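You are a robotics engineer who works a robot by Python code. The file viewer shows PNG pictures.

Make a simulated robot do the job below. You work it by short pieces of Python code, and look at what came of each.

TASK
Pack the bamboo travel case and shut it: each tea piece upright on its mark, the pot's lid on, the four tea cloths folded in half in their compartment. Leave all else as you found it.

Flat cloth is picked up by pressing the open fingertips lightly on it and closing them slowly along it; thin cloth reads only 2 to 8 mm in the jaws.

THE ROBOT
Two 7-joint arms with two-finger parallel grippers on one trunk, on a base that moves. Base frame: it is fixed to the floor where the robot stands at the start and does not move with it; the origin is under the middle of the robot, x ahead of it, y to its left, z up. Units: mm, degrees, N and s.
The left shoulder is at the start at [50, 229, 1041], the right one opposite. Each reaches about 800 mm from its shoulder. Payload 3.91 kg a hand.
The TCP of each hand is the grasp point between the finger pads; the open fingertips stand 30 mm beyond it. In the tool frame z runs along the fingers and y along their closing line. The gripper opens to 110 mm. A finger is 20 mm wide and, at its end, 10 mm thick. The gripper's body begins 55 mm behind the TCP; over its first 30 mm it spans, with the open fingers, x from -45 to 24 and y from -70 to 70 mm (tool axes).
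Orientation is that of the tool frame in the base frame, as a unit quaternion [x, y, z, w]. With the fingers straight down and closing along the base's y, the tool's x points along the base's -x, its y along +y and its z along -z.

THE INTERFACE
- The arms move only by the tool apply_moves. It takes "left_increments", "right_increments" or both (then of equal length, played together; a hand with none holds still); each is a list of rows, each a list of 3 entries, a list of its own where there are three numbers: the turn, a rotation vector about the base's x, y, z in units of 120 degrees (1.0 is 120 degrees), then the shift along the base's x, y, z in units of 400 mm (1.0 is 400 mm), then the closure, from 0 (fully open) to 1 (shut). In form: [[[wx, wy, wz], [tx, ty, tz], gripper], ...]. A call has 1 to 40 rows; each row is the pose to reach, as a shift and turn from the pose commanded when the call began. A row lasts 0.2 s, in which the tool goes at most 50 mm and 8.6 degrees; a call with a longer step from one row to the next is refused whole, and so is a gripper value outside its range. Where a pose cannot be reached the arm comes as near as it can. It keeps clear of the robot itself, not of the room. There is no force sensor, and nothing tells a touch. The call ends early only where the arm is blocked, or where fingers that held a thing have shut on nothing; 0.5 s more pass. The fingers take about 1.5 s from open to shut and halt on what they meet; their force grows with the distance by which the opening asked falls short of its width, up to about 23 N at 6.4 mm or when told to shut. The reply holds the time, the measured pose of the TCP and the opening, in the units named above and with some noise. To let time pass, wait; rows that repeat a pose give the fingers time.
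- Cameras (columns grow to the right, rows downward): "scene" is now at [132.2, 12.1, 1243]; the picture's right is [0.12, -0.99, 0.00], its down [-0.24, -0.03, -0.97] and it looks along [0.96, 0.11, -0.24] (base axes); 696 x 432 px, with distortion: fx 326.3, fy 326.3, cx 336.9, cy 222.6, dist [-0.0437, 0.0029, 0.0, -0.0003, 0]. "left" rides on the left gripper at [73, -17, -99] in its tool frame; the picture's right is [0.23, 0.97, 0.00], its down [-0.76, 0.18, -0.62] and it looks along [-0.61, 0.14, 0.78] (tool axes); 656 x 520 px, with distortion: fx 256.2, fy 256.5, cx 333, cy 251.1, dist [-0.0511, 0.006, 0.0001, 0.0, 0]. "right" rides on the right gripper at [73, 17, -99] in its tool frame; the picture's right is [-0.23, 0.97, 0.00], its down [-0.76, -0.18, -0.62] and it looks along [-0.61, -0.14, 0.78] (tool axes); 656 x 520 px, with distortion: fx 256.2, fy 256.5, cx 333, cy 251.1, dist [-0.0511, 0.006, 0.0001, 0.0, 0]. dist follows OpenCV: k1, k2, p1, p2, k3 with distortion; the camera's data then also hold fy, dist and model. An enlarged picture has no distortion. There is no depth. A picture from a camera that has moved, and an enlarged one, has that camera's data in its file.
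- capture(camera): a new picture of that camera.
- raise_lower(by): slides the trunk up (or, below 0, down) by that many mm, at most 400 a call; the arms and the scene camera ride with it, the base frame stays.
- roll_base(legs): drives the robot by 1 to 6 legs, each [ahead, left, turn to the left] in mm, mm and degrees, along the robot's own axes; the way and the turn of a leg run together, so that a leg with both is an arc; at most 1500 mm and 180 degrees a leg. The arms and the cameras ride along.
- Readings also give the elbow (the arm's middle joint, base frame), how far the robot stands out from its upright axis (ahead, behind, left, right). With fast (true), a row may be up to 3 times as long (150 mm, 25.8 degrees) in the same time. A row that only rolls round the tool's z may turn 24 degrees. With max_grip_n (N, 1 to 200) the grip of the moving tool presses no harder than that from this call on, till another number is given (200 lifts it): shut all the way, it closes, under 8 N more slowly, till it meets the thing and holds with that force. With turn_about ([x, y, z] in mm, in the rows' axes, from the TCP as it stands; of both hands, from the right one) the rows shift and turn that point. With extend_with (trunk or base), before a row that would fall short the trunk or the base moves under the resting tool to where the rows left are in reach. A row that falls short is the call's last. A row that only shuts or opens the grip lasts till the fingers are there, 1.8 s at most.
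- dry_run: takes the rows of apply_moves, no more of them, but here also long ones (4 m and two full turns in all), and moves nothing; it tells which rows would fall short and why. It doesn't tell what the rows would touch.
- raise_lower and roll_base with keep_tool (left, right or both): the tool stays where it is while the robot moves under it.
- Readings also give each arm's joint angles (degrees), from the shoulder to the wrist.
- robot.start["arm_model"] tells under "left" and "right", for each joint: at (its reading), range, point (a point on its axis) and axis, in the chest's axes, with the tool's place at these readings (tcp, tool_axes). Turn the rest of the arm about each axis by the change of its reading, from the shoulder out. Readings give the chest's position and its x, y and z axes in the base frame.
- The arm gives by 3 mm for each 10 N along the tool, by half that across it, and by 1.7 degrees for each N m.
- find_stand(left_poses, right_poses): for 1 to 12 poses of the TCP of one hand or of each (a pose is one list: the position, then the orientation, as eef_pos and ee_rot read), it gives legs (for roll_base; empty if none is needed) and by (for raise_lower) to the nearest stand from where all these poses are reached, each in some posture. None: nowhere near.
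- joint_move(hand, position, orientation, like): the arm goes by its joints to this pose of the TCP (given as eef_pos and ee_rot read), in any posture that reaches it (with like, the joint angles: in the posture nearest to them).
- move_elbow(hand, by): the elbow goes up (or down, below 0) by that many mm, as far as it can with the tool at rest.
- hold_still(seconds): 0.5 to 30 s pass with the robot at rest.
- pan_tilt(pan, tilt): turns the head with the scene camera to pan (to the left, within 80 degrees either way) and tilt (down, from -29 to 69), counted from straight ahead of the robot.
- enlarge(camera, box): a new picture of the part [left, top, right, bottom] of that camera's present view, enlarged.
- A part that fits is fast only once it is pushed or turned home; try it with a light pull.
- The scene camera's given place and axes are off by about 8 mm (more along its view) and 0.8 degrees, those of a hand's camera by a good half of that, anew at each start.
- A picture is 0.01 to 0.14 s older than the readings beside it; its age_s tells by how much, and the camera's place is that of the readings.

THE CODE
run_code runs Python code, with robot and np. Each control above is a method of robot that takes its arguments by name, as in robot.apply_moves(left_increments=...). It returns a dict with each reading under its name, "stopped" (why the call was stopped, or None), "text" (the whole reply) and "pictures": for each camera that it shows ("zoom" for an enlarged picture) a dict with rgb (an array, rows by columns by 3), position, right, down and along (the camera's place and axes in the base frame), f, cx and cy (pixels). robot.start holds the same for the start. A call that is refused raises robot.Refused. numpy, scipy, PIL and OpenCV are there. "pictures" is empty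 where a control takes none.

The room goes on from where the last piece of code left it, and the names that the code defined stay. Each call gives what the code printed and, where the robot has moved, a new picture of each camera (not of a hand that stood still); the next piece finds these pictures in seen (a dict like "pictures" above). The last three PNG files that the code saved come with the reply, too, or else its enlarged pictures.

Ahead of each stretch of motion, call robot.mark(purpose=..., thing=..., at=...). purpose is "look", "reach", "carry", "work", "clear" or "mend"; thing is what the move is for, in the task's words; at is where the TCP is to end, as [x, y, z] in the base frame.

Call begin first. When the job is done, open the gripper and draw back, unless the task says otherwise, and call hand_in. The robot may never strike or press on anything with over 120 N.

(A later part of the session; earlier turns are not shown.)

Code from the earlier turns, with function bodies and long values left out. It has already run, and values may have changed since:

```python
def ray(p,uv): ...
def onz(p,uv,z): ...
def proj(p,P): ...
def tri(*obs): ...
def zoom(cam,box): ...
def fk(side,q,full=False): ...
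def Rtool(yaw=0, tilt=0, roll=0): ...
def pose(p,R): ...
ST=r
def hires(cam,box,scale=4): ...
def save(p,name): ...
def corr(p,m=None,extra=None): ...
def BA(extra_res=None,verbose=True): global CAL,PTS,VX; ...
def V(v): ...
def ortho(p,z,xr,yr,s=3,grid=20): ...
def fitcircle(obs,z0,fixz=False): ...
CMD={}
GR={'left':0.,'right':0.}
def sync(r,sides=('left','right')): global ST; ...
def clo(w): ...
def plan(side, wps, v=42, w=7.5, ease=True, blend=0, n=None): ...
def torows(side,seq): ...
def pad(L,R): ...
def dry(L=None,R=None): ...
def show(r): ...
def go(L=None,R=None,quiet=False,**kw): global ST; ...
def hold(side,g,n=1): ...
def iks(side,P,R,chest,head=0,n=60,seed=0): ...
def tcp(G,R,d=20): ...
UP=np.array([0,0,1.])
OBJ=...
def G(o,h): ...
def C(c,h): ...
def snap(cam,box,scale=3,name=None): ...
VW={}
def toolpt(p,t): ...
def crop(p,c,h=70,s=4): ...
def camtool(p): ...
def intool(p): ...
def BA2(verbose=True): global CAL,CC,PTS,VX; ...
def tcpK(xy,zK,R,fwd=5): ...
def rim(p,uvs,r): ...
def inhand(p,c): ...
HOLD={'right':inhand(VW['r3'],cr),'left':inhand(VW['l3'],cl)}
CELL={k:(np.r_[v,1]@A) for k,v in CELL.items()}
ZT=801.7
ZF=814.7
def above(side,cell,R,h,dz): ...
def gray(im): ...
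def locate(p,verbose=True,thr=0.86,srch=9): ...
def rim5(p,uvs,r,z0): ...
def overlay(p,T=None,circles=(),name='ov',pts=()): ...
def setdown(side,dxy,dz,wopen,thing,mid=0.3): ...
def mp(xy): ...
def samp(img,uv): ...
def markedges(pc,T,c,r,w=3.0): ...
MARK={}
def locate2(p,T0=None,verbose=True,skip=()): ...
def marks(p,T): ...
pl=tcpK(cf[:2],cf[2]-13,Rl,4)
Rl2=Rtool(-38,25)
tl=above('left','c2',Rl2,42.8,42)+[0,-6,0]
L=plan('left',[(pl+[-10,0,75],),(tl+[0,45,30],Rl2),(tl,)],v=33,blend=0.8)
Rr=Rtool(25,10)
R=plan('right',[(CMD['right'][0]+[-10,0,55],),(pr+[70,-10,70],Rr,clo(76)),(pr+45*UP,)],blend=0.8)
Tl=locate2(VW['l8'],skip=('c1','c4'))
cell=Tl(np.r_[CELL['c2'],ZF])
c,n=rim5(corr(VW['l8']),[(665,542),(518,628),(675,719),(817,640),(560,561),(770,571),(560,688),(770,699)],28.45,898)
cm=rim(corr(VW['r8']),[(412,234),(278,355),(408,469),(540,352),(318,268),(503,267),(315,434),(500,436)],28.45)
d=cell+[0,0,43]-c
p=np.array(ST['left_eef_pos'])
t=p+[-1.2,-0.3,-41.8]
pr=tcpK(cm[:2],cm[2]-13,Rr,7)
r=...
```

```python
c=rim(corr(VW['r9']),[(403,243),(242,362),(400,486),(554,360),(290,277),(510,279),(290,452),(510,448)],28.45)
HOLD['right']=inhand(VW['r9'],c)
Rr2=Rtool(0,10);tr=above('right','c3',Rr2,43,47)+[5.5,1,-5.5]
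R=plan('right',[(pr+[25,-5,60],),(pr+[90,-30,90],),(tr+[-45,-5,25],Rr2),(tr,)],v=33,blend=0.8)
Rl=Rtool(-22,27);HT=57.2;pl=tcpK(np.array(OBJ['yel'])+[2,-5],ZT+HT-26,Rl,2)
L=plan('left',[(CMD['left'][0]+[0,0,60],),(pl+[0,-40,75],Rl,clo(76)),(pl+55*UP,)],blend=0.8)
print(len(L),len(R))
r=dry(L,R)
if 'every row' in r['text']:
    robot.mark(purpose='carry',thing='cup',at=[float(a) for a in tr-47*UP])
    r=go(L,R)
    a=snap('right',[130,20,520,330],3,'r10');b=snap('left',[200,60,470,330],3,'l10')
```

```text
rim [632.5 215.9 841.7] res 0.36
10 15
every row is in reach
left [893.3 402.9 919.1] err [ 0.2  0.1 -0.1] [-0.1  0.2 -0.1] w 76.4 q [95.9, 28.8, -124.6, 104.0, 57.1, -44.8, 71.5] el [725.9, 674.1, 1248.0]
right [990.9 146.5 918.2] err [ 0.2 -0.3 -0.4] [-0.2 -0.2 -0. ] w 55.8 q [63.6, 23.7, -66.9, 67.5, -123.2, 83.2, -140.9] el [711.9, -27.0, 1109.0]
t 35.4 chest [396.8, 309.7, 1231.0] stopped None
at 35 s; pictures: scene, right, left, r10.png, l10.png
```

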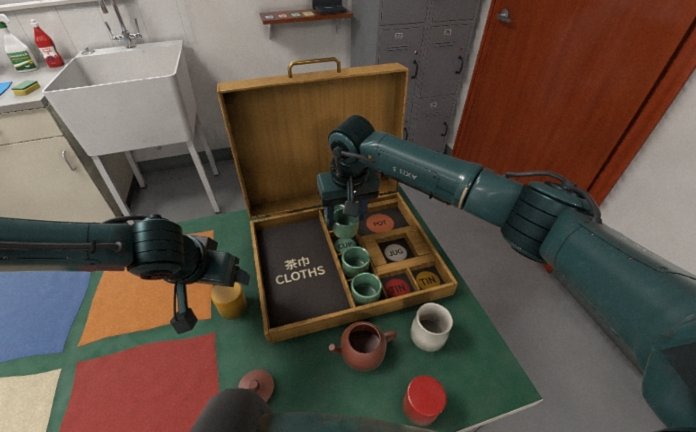

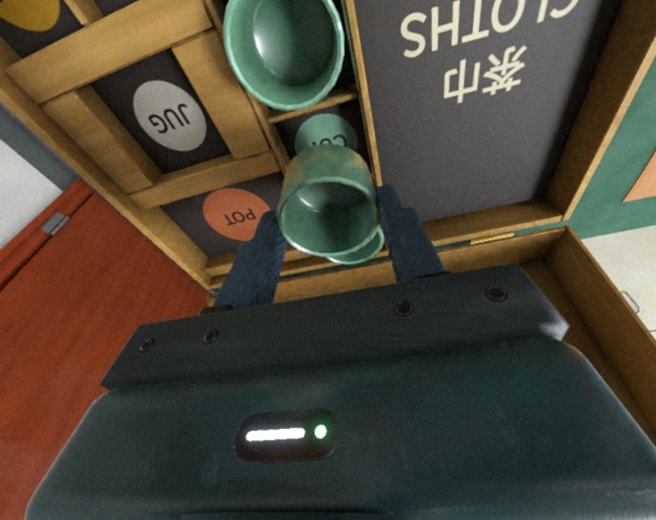

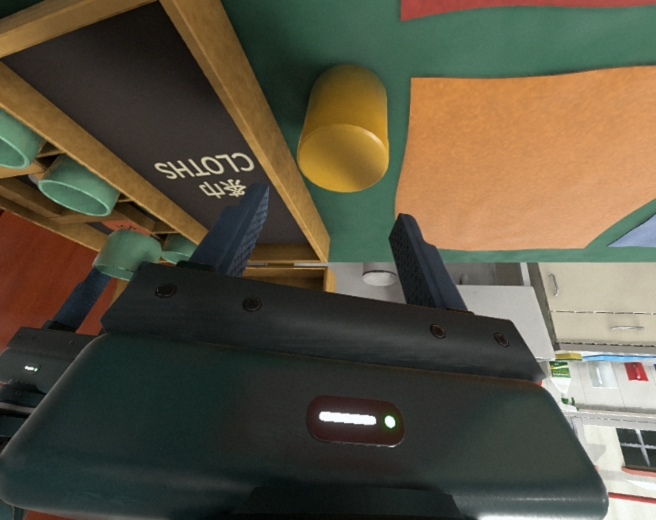

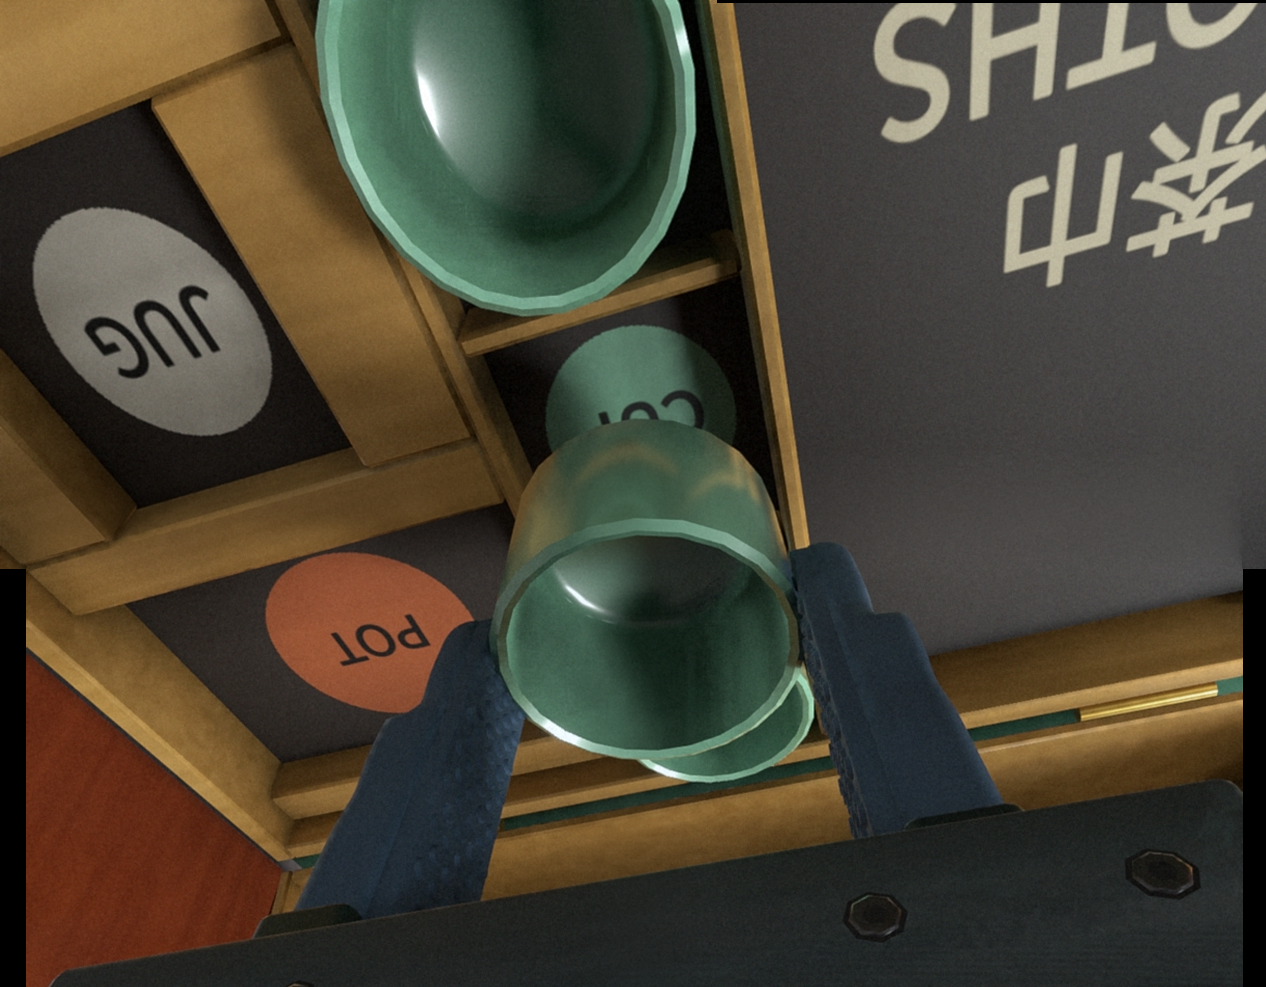

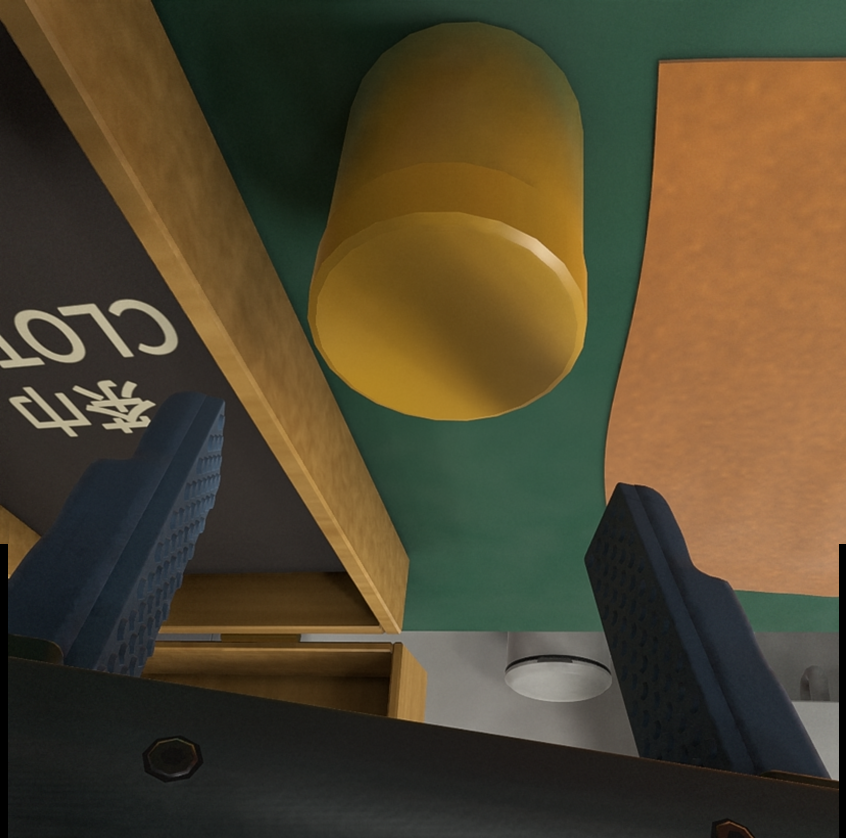

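```python
Tr=locate2(VW['r10'],skip=('c1','c2','c4'));cell=Tr(np.r_[CELL['c3'],ZF]);print('cell',cell)
c,n=rim5(corr(VW['r10']),[(652,519),(492,638),(650,761),(804,636),(540,553),(760,555),(540,727),(760,722)],28.45,898)
d=cell+[0,0,43]-c;print(d)
cy=rim(corr(VW['l10']),[(445,211),(309,310),(455,421),(587,318),(345,243),(545,243),(350,385),(550,389)],28.4)
```

```text
patches 14 inliers 14 T [5.23, 0.53, -6.28, 0.09, -0.22, 0.26] span [936.7  14.3 814.7] [1034.7  282.   814.7]
edges 133 inl 132 T [5.33, 0.19, -6.42, 0.17, -0.26, 0.23]
cell [994.4 147.1 808.6]
rim5 [994.8 146.7 897.9] lean deg [-1.8 -0.3] res 0.14
[ -0.4   0.4 -46.3]
rim [898.2 401.4 860.3] res 0.66
at 35 s; pictures: none, as the robot has not moved
```

```python
p=np.array(ST['right_eef_pos']);t=p+[-0.8,0.4,-46.6]
pl=tcpK(cy[:2],cy[2]-26,Rl,0)
robot.mark(purpose='carry',thing='cup',at=[float(a) for a in t])
r=go(plan('left',[(pl+30*UP,),(pl,)],v=14),plan('right',[(t,)],v=12))
if abs(r['right_eef_pos'][2]-t[2])<2:
    robot.mark(purpose='clear',thing='cup',at=[float(a) for a in t])
    r=go(hold('left',clo(45)),hold('right',clo(67)))
a=snap('right',[200,100,470,330],3,'r11');b=snap('left',[200,100,470,330],3,'l11')
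```

```text
left [894.  403.  865.4] err [ 0.2 -0.1 -0.2] [-0.2  0.2  0.1] w 76.4 q [88.6, 26.5, -125.9, 98.1, 50.0, -41.6, 74.8] el [731.1, 663.0, 1213.0]
right [990.3 147.  871.6] err [0.2 0.1 0. ] [-0.2 -0.2 -0. ] w 55.8 q [60.5, 21.9, -68.7, 62.6, -124.8, 77.3, -142.1] el [707.0, -16.9, 1093.0]
t 36.9 chest [396.9, 309.8, 1231.5] stopped None
left [894.2 403.1 865.6] err [ 0.4 -0.   0. ] [-0.2  0.2  0.1] w 56.2 q [88.6, 26.5, -125.8, 98.1, 50.0, -41.7, 74.8] el [731.1, 663.0, 1213.0]
right [990.7 146.9 871.7] err [0.6 0.  0.1] [-0.1  0.2 -0. ] w 66.7 q [60.6, 21.6, -68.7, 61.9, -124.3, 77.5, -142.6] el [708.0, -16.0, 1092.9]
t 37.7 chest [396.8, 309.9, 1231.5] stopped None
at 38 s; pictures: scene, right, left, r11.png, l11.png
```

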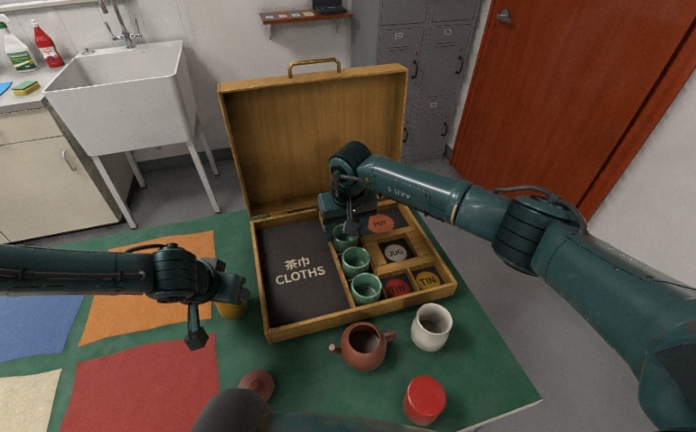

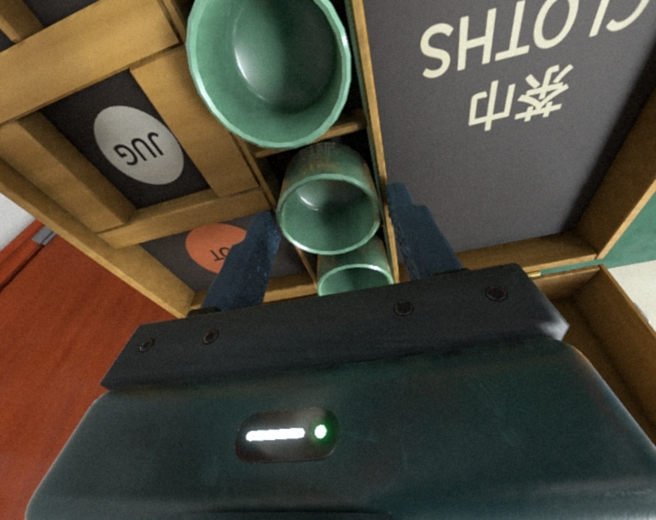

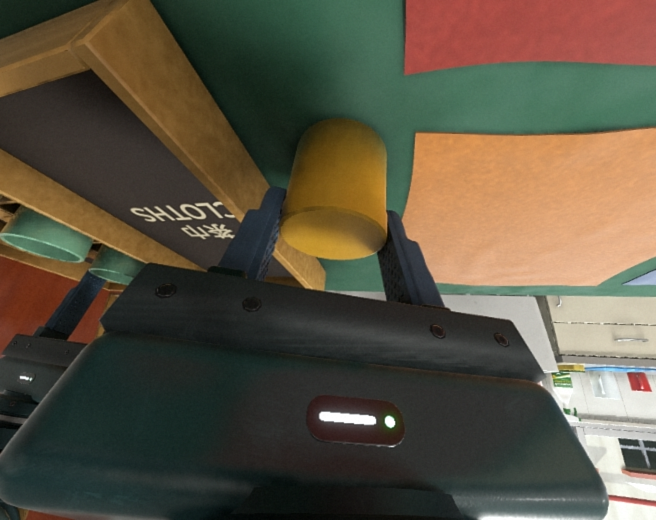

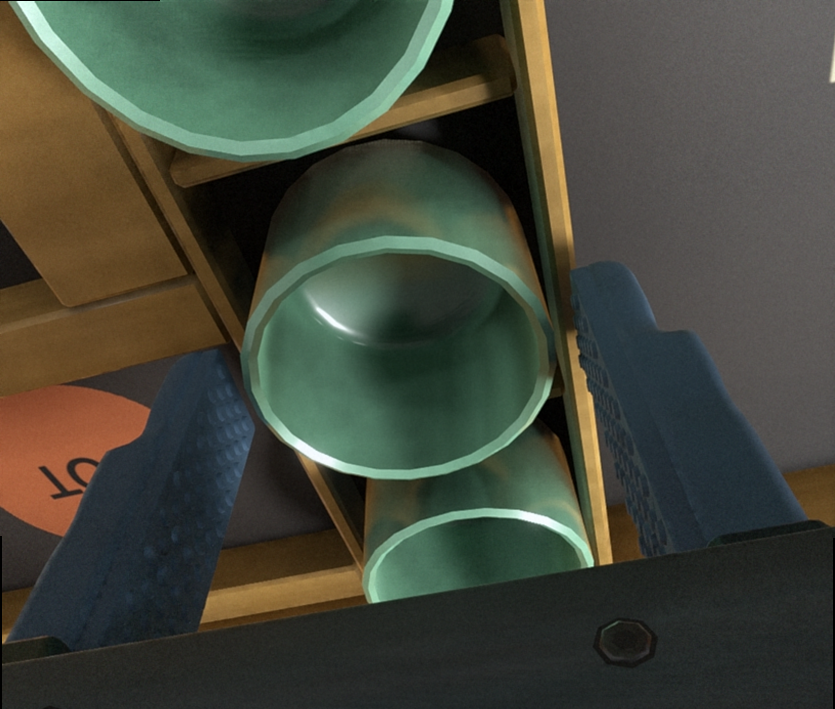

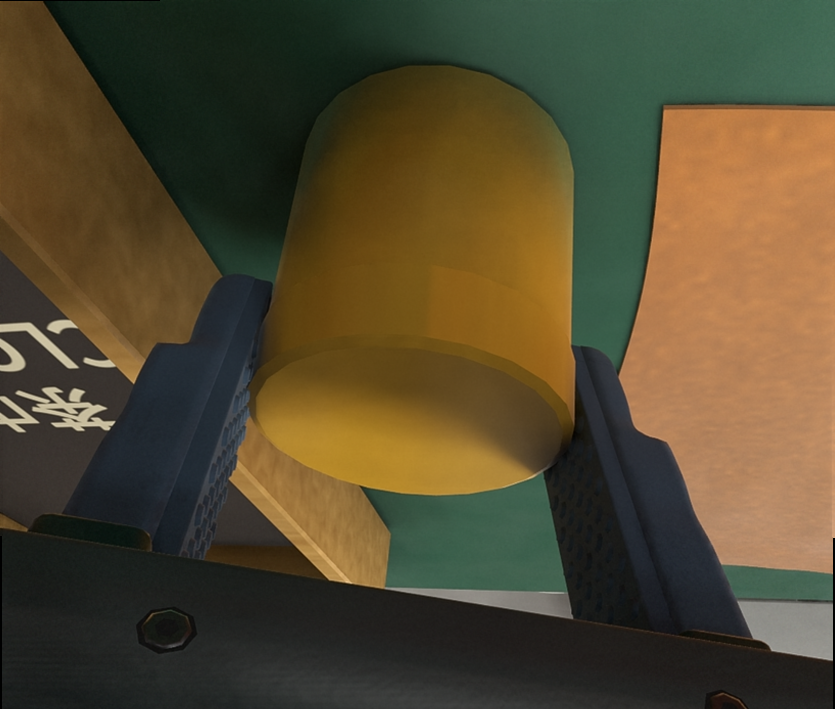

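```python
c=rim(corr(VW['l11']),[(405,336),(251,396),(440,495),(575,425),(300,350),(510,360),(300,460),(540,475)],28.4)
HOLD['left']=inhand(VW['l11'],c);HT=57.5
Rl2=Rtool(-52,27);tl=above('left','yel',Rl2,HT,36)+[-3,-6,0]
Rr=Rtool(-10,0);pr=tcpK(np.array(OBJ['red'])+[-2,1.5],ZT+HT-26,Rr,10)
R=plan('right',[(CMD['right'][0]+[-10,0,60],),(pr+[70,0,70],Rr,clo(76)),(pr+45*UP,)],blend=0.8)
L=plan('left',[(pl+[0,0,85],),(tl+[0,120,50],Rtool(-45,27)),(tl+[0,20,20],Rl2),(tl,)],v=33,blend=0.8)
print(len(L),len(R))
r=dry(L,R)
r=dry(L+[(tl-18*UP,Rl2,L[-1][2]),(tl-37*UP,Rl2,L[-1][2])],R)
for chx in (397,445):
  o=iks('left',tl-37*UP,Rl2,np.array([chx,310,1231.]),n=30);print(chx,[(round(m),q) for m,q,el in o[:3]])
```

```text
rim [898.8 401.5 859.9] res 0.31
17 12
left hand would fall short: row 15, 16, 17 (row 15: joint 2 at its end (1 is at the shoulder); short by 15.0 mm and 1.0 degrees; no clear posture reaches the last pose from here; it does with the base 0.0 mm ahead and -100.0 to the left; it does with the tool turned by [-24.0, -18.0, 0.0] degrees about the base axes; with extend_with the robot looks for a place from which the rows are in reach)
left hand would fall short: row 15, 16, 17, 18, 19 (row 15: joint 2 at its end (1 is at the shoulder); short by 15.0 mm and 1.0 degrees; no clear posture reaches the last pose from here; it does with the base 0.0 mm ahead and -100.0 to the left; with extend_with the robot looks for a place from which the rows are in reach)
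397 []
445 []
at 38 s; pictures: scene
```

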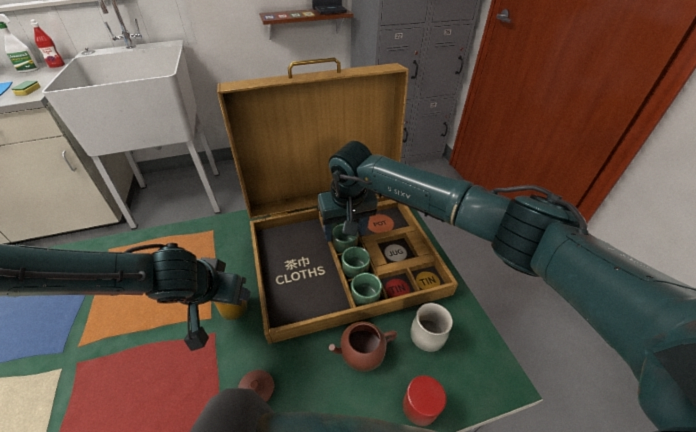

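```python
ch=np.array(ST['chest position'])
o=iks('left',tl-37*UP,Rl2,ch,-15,n=30);print([(round(m),q) for m,q,el in o[:3]])
R=plan('right',[(CMD['right'][0]+[-10,0,60],),(pr+[70,0,70],Rr,clo(76)),(pr+45*UP,)],blend=0.8)
L=plan('left',[(pl+[0,0,85],),([872,270,965],Rtool(-37,27))],v=30,blend=0.8)
r=dry(L,R)
if 'every row' in r['text'] and o and o[0][0]>4:
    robot.mark(purpose='carry',thing='yellow tin',at=[float(a) for a in tl-36*UP])
    r=go(L,R)
    r=robot.roll_base(legs=[[0,0,-15]],keep_tool='right');sync(r);show(r);print(r['robot x, y, heading'])
```

```text
[(10, array([  63.8,  -12.8,  -88.7,   54.7, -131.5,   58.9, -142.1])), (10, array([  61.1,  -12.9,  -84.2,   54.7, -135.5,   60.9, -144.2])), (9, array([  73.8,  -14.1, -106. ,   54.7, -116.1,   50.5, -135.2]))]
every row is in reach
left [871.9 269.9 964.9] err [-0.1 -0.1 -0.1] [-0.2  0.1  0. ] w 56.2 q [98.6, 12.0, -118.0, 98.5, 68.5, -46.7, 61.8] el [751.0, 585.9, 1268.9]
right [629.8 122.9 908.6] err [-0.3  0.5  0.4] [-0.1 -0.1  0.1] w 76.0 q [35.1, 56.9, -70.2, 143.4, -129.2, 95.2, -90.8] el [559.0, -169.1, 1085.0]
t 40.4 chest [396.8, 309.8, 1231.9] stopped None
left [850.4 162.9 964.8] err [0. 0. 0.] [0. 0. 0.] w 56.2 q [98.6, 12.0, -118.0, 98.5, 68.5, -46.7, 61.9] el [804.9, 498.1, 1269.0]
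right [630.6 123.1 908.5] err [0. 0. 0.] [0. 0. 0.] w 76.0 q [42.4, 41.7, -73.1, 133.7, -126.8, 100.8, -99.9] el [515.0, -149.9, 1054.9]
t 44.9 chest [396.9, 309.8, 1231.9] stopped stopped in leg 1: the robot was blocked (the scanner: something stands in the base's way); the commanded pose is now the measured one
[396.4, 308.7, -12.9]
at 45 s; pictures: scene, right, left
```

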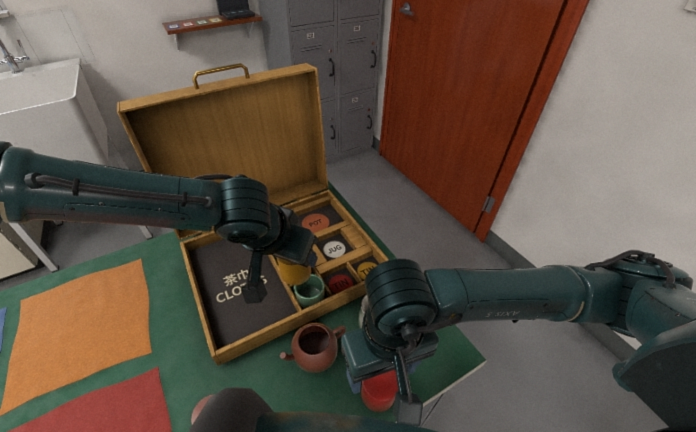

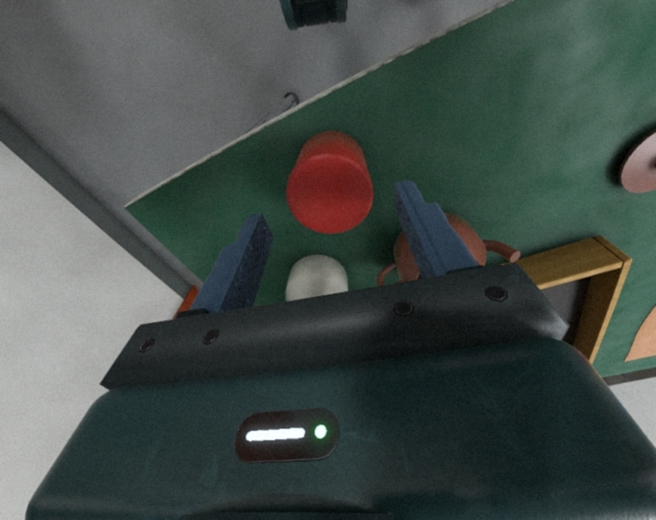

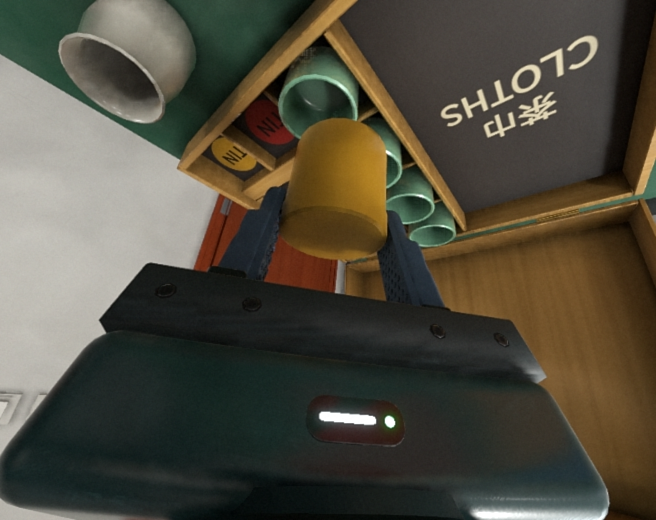

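```python
a=snap('right',[200,60,470,330],3,'r12')
L=plan('left',[(tl+[0,30,32],Rl2),(tl,)],v=30,blend=0.8)
r=dry(L+[(tl-18*UP,Rl2,L[-1][2]),(tl-37*UP,Rl2,L[-1][2])],plan('right',[(pr,)]))
```

```text
every row is in reach
at 45 s; pictures: scene, r12.png
```

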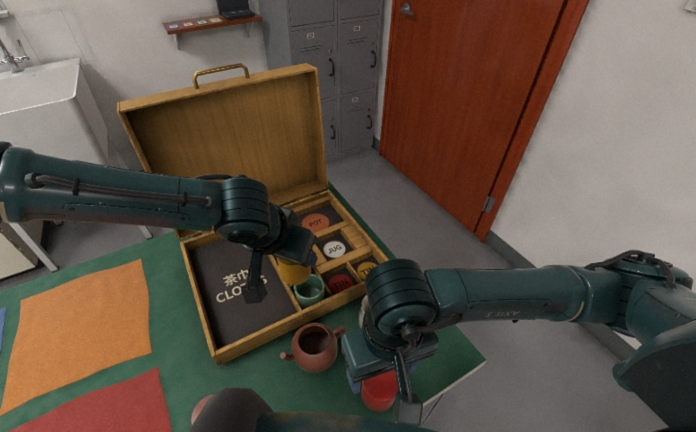

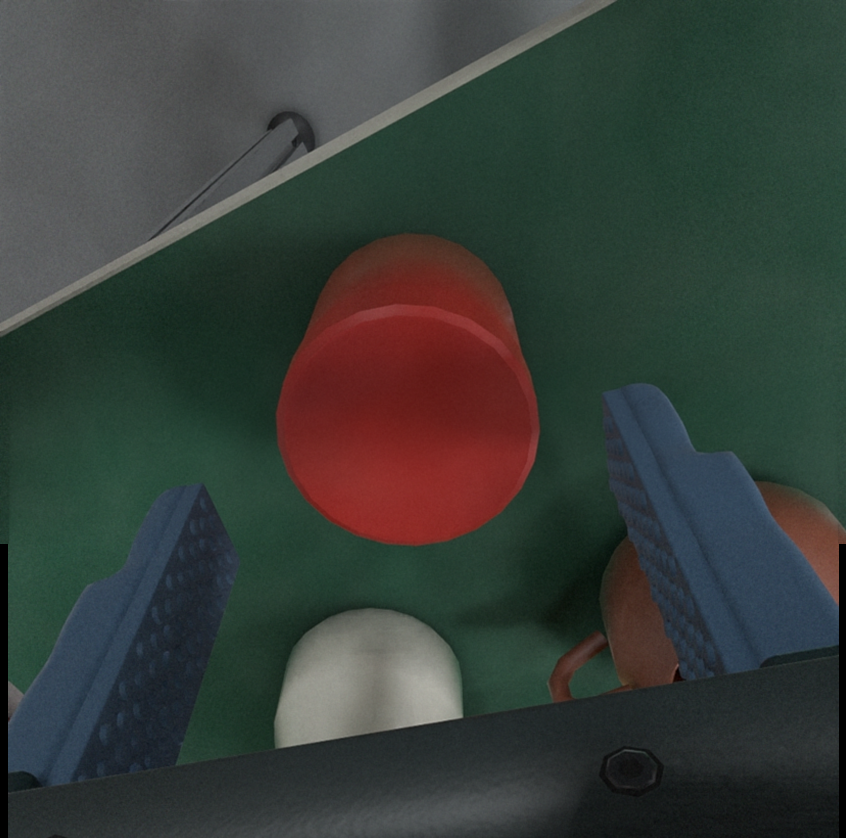

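```python
cr=rim(corr(VW['r12']),[(402,304),(277,425),(412,546),(540,422),(315,339),(500,339),(315,510),(500,511)],28.4)
pr=tcpK(cr[:2],cr[2]-26,Rr,10)
R=plan('right',[(pr+22*UP,),(pr,)],v=13)
L,R=pad(L,R)
robot.mark(purpose='carry',thing='yellow tin',at=[float(a) for a in tl-36*UP])
r=go(L,R+[(pr,Rr,clo(45))])
a=snap('right',[200,100,470,330],3,'r13');b=snap('left',[130,20,520,330],3,'l13')
```

```text
rim [631.5 123.1 856.8] res 0.23
left [841.5   3.6 914.3] err [ 0.4 -0.4  0.5] [-0.1  0.3 -0.1] w 56.2 q [83.7, -17.2, -114.0, 56.6, 77.0, -47.4, 45.8] el [753.1, 349.9, 1191.9]
right [631.7 122.6 860.7] err [ 0.2 -0.5 -0.1] [-0.2  0.   0. ] w 56.6 q [38.8, 41.9, -77.4, 128.0, -133.4, 94.1, -102.8] el [502.1, -146.8, 1044.8]
t 47.3 chest [396.8, 309.5, 1232.0] stopped None
at 47 s; pictures: scene, right, left, r13.png, l13.png
```

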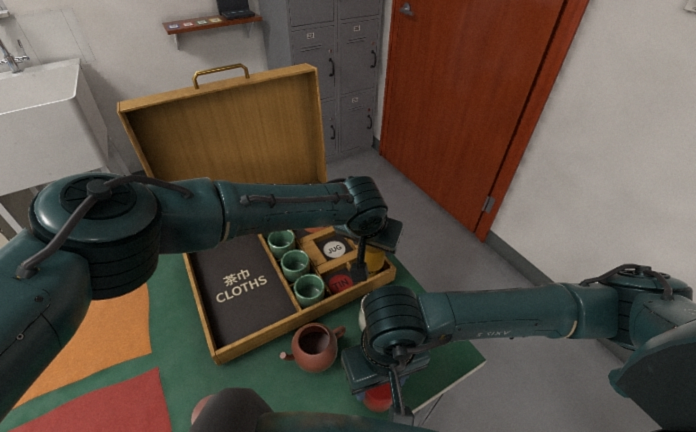

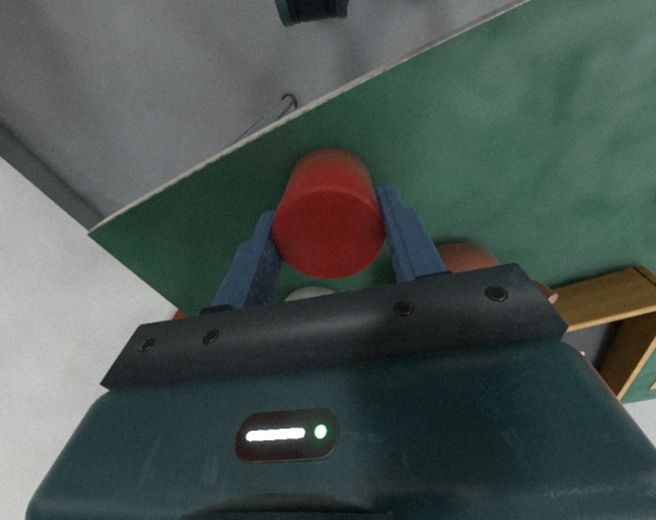

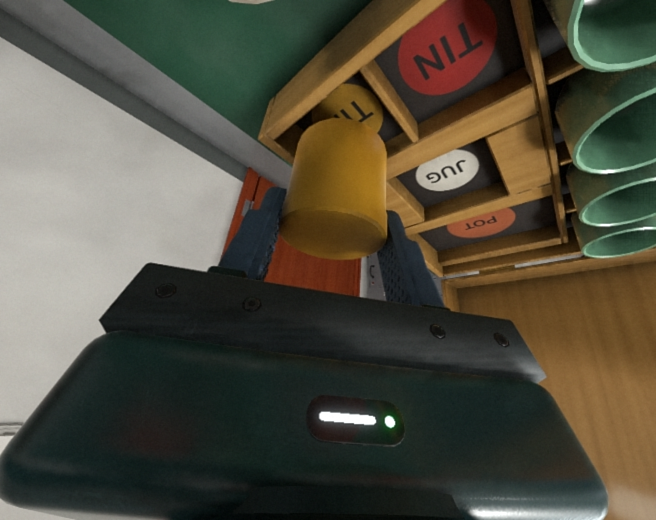

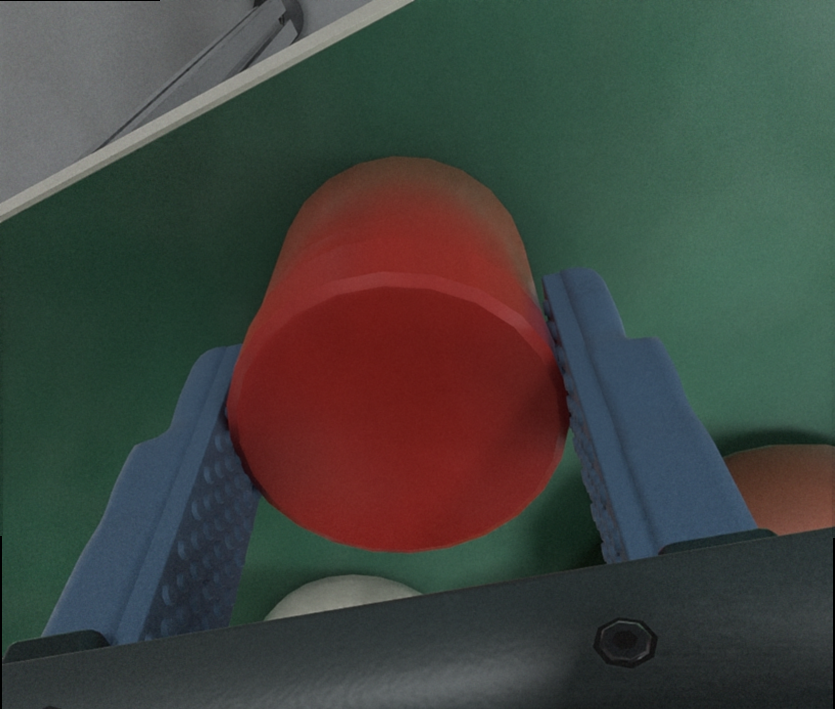

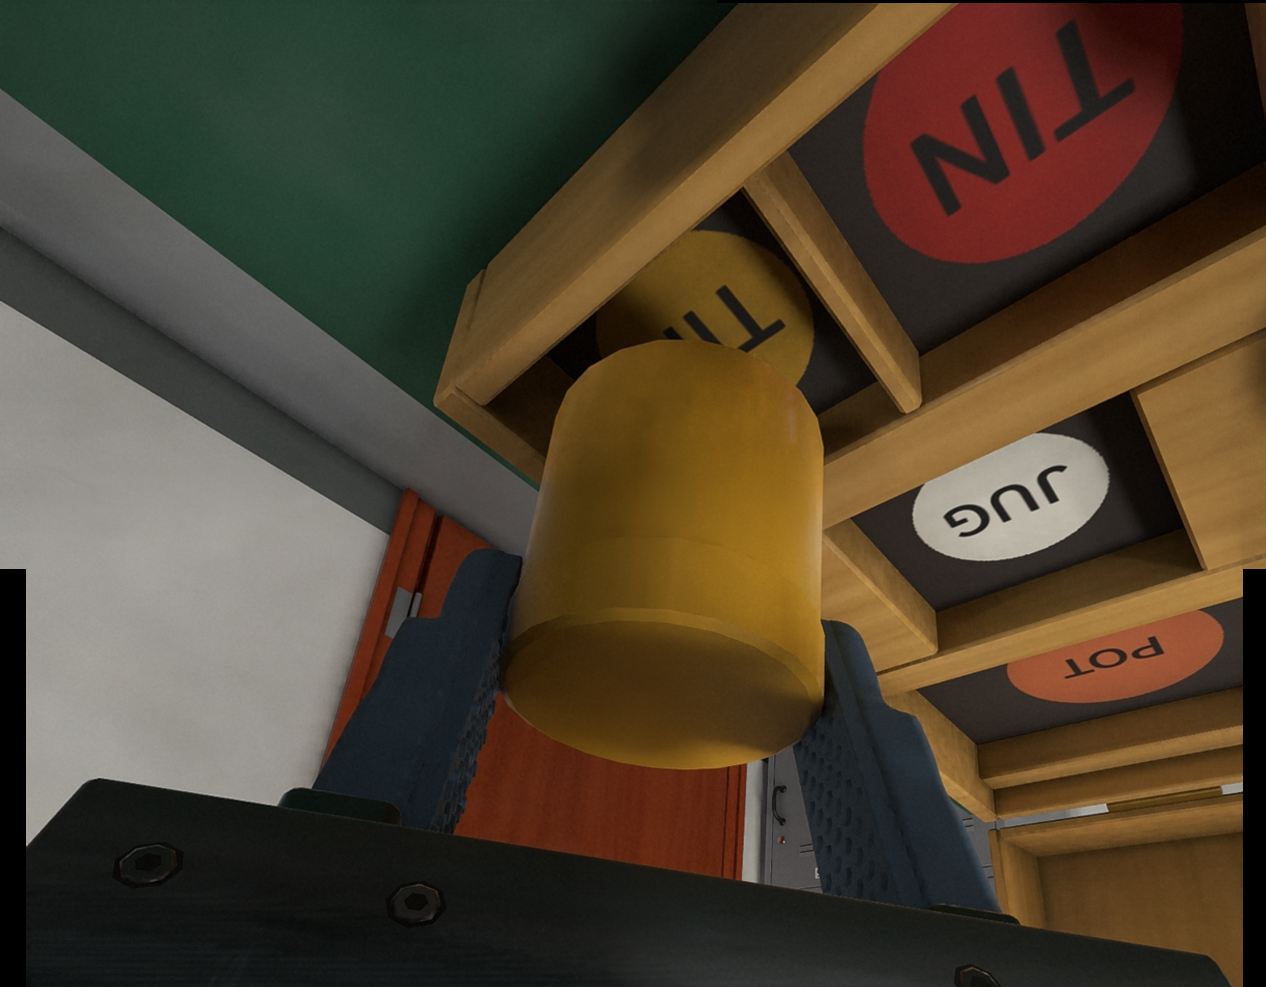

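```python
Tl=locate2(VW['l13'],skip=('c1','c2','c3','c4'));cell=Tl(np.r_[CELL['yel'],ZF]);print('cell',cell)
p=corr(VW['l13'])
c=rim(p,[(655,608),(502,672),(690,770),(825,700),(550,624),(760,633),(550,735),(790,748)],28.9)
f=rim(p,[(682,339),(630,347),(581,375),(556,412),(738,351),(787,382),(818,425)],28.2)
print('top-cell',cell-c,'foot-cell',cell-f)
p=corr(VW['r13']);c2=rim(p,[(393,271),(226,405),(402,552),(571,402),(280,309),(515,304),(280,507),(515,513)],28.9);f2=rim(p,[(403,156),(340,171),(300,210),(465,173),(508,212)],28.2)
HOLD['right']=inhand(VW['r13'],c2)
overlay(VW['l13'],circles=marks(VW['l13'],Tl)+[(c,28.9,(255,0,0)),(c-[0,0,55],28.2,(255,0,255))])
```

```text
patches 15 inliers 15 T [-1.8, -6.79, -0.8, -0.3, 0.55, 0.49] span [846.   14.3 814.7] [1034.7   75.   814.7]
edges 108 inl 108 T [-1.55, -5.59, -1.9, -0.75, 0.46, 0.5]
cell [845.2  -0.6 813.1]
rim [845.8  -0.6 907.7] res 0.67
rim [845.1  -1.7 849.3] res 0.25
top-cell [ -0.6   0.  -94.6] foot-cell [  0.    1.1 -36.2]
rim [632.4 123.  854. ] res 0.45
rim [633.  122.6 793.7] res 0.19
at 47 s; pictures: ov.png
```

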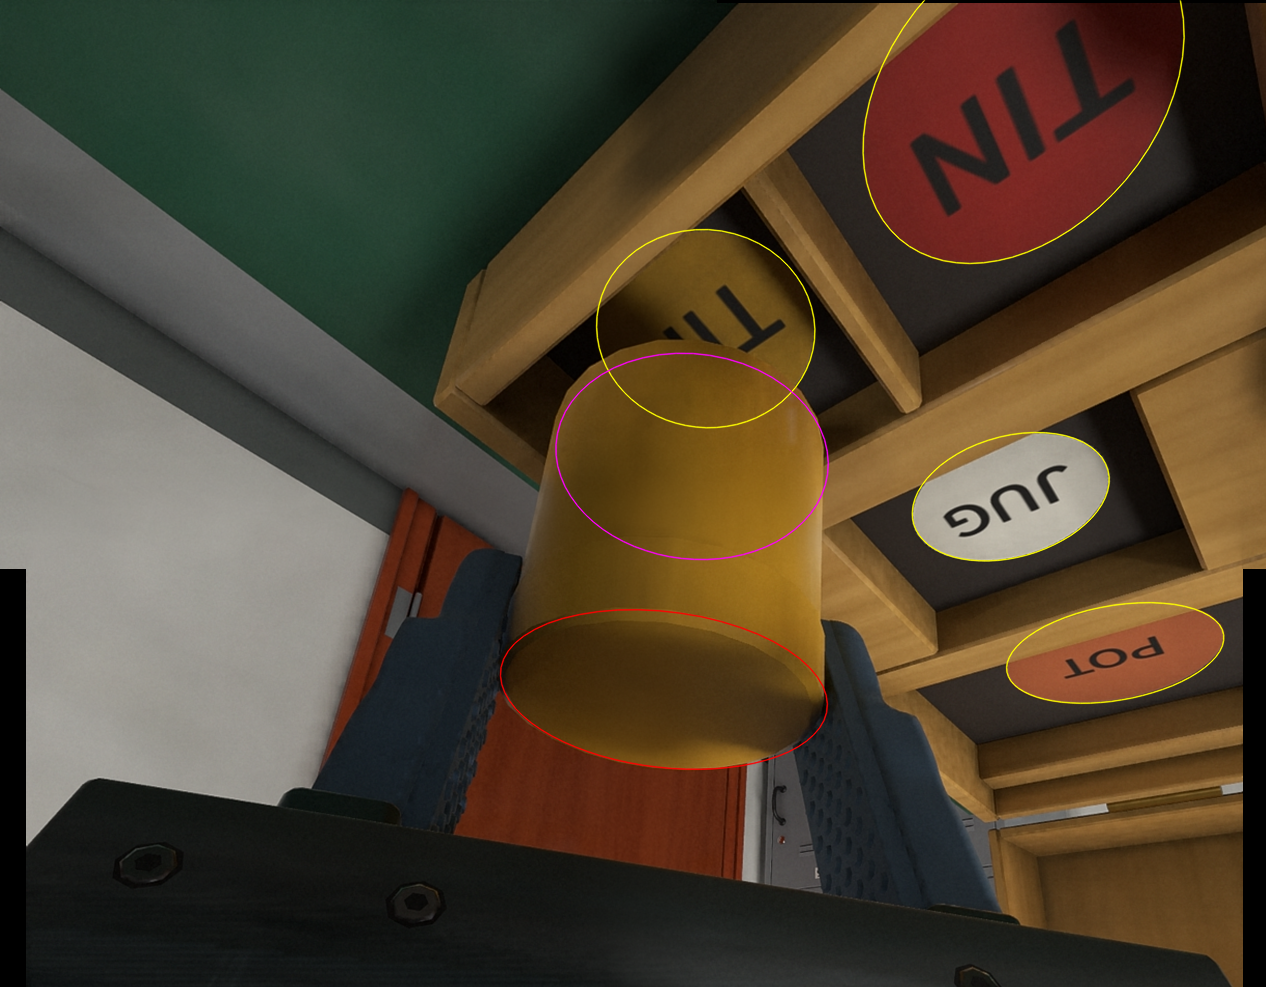

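```python
ok=setdown('left',(-0.5,0.5),-37.3,68,'yellow tin',0.3)
if ok:
    Rr2=Rtool(-45,0);tr=above('right','red',Rr2,56.5,50)+[3,1,-5]
    L=plan('left',[(CMD['left'][0]+[-5,10,65],),([850,250,1000],Rtool(-30,22)),([800,540,1010],Rtool(0,12),clo(60))],v=46,blend=0.8)
    R=[(pr,Rr,GR['right'])]*2+plan('right',[(pr+[15,0,55],),(pr+[55,0,90],),(tr+[-35,5,28],Rr2),(tr,)],v=26,blend=0.8)
    print(len(L),len(R))
    r=dry(L,R)
    if 'every row' in r['text']:
        robot.mark(purpose='carry',thing='red tin',at=[float(a) for a in tr-50*UP])
        r=go(L,R)
        a=snap('right',[130,20,520,330],3,'r14')
```

```text
left [840.9   3.5 877.2] err [-0.1 -0.6  0.2] [-0.1  0.2 -0. ] w 56.2 q [77.9, -18.5, -114.3, 51.7, 73.5, -45.5, 44.4] el [743.9, 346.1, 1162.9]
right [631.8 122.7 860.7] err [ 0.3 -0.4 -0.1] [-0.2  0.   0. ] w 56.6 q [38.9, 41.8, -77.3, 128.1, -133.3, 94.2, -102.8] el [503.1, -147.0, 1044.0]
t 48.6 chest [396.9, 309.6, 1231.1] stopped None
left [841.2   4.4 876.9] err [ 0.2  0.3 -0.1] [-0.1  0.2 -0. ] w 68.2 q [78.0, -18.3, -114.3, 51.9, 73.5, -45.5, 44.4] el [745.1, 346.0, 1162.9]
right [631.7 122.7 860.7] err [ 0.2 -0.4 -0.1] [-0.2  0.   0. ] w 56.6 q [38.8, 41.8, -77.3, 128.1, -133.3, 94.2, -102.8] el [503.1, -147.0, 1044.0]
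t 49.2 chest [396.8, 309.7, 1231.1] stopped None
15 15
every row is in reach
left [ 799.6  539.9 1010.2] err [-0.4 -0.1  0.2] [-0.2  0.1 -0.1] w 62.0 q [112.9, 82.0, -122.6, 136.0, 73.8, -76.1, 68.8] el [623.9, 805.1, 1244.8]
right [849.   76.  922.6] err [ 0.7 -0.1 -0.3] [ 0.1 -0.   0.2] w 56.6 q [59.9, 27.3, -68.0, 86.9, -116.8, 94.8, -95.1] el [608.0, -104.0, 1096.1]
t 52.7 chest [396.7, 309.8, 1231.8] stopped None
at 53 s; pictures: scene, right, left, r14.png
```

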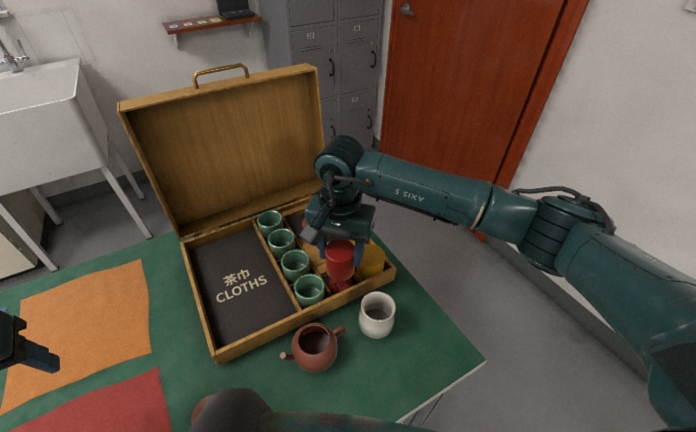

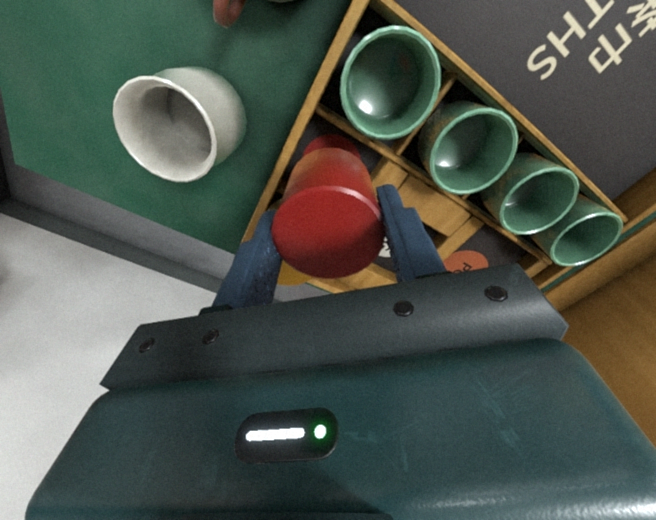

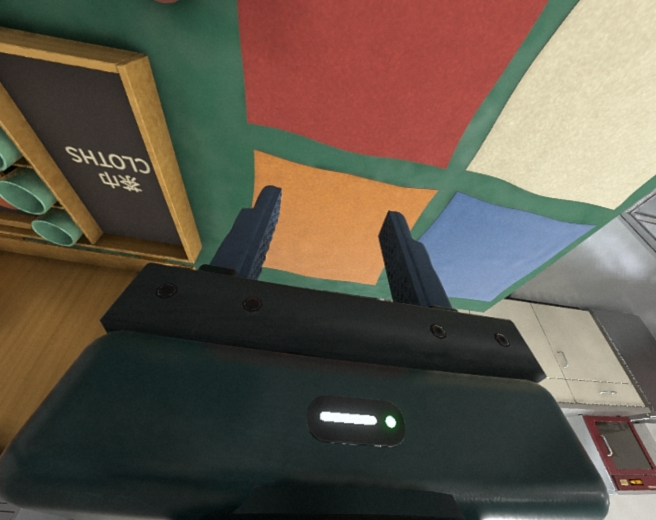

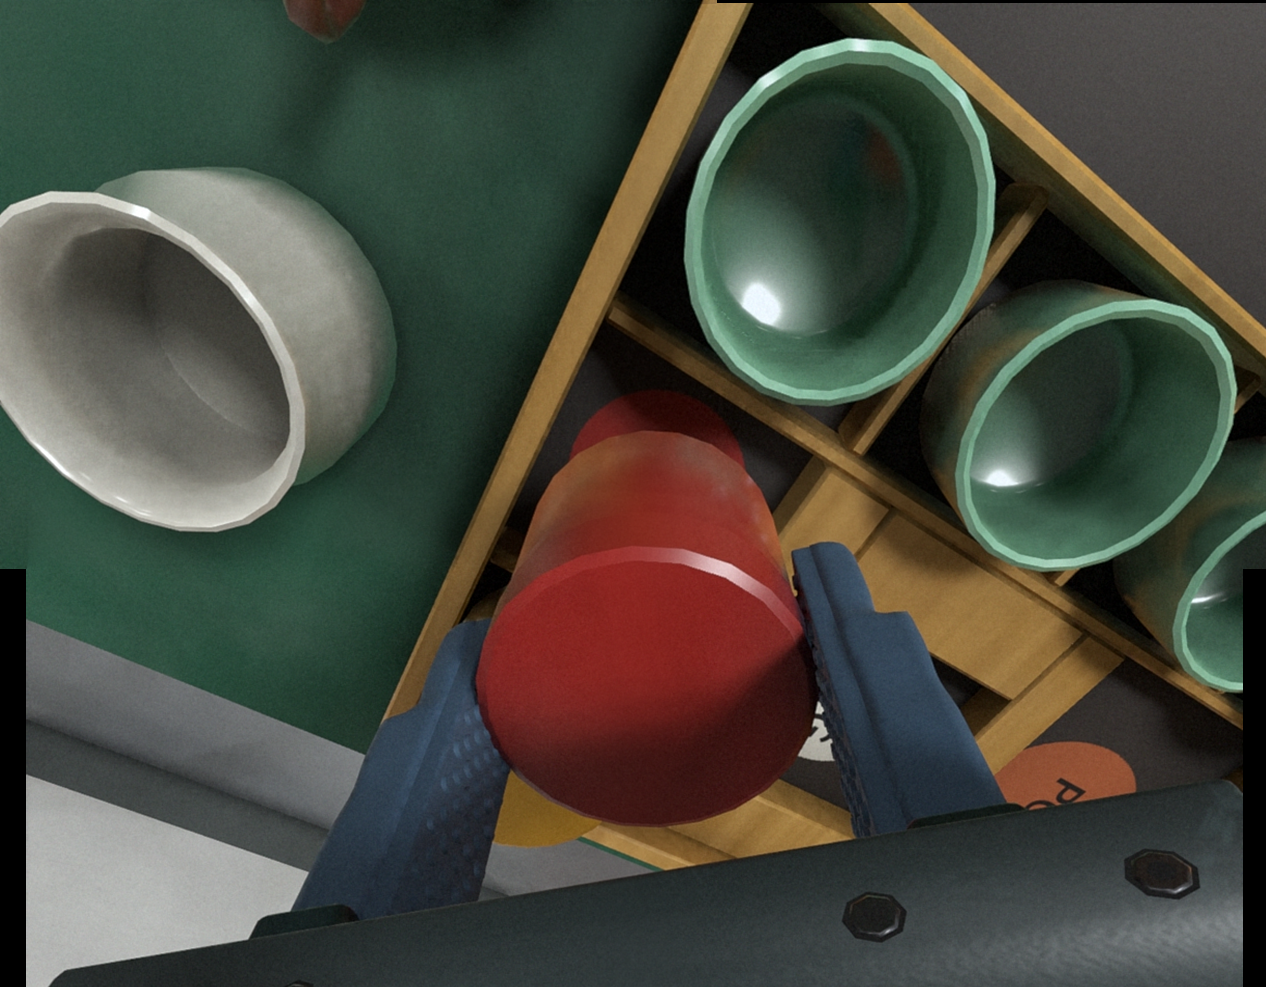

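```python
a=hires('right',[230,0,656,300],3);a['tcp']=VW['r14']['tcp']
Tr=locate(a);print(Tr(np.r_[CELL['red'],ZF]))
Tr2=locate2(VW['r14'],Tr,skip=('c1','c2','c3','c4','yel'));cell=Tr2(np.r_[CELL['red'],ZF]);print('cell',cell)
p=corr(VW['r14'])
c=rim(p,[(643,546),(476,680),(652,826),(820,677),(530,585),(765,579),(530,782),(765,788)],28.9)
f=rim(p,[(653,431),(590,446),(550,485),(715,448),(758,487)],28.2)
c1=rim(p,[(865,38),(685,255),(820,405),(997,200),(730,125),(960,90),(725,360),(955,330)],28.45)
print('top-cell',cell-c,'foot-cell',cell-f)
overlay(VW['r14'],circles=marks(VW['r14'],Tr2)+[(c,28.9,(255,0,0)),(c-[0,0,57],28.2,(255,0,255))])
```

```text
patches 6 inliers 6 T [3.77, 1.18, -4.11, 0.05, -0.02, 0.14] span [931.   74.3 814.7] [1034.7  254.   814.7]
[850.2  76.5 810.5]
edges 37 inl 36 T [3.51, 0.78, -4.75, 0.21, -0.11, 0.13]
cell [850.2  76.7 809.8]
rim [849.8  76.3 915.8] res 0.53
rim [850.1  76.1 856. ] res 0.2
rim [848.7 146.2 852.6] res 0.58
top-cell [   0.4    0.4 -106.1] foot-cell [  0.1   0.6 -46.2]
at 53 s; pictures: ov.png
```

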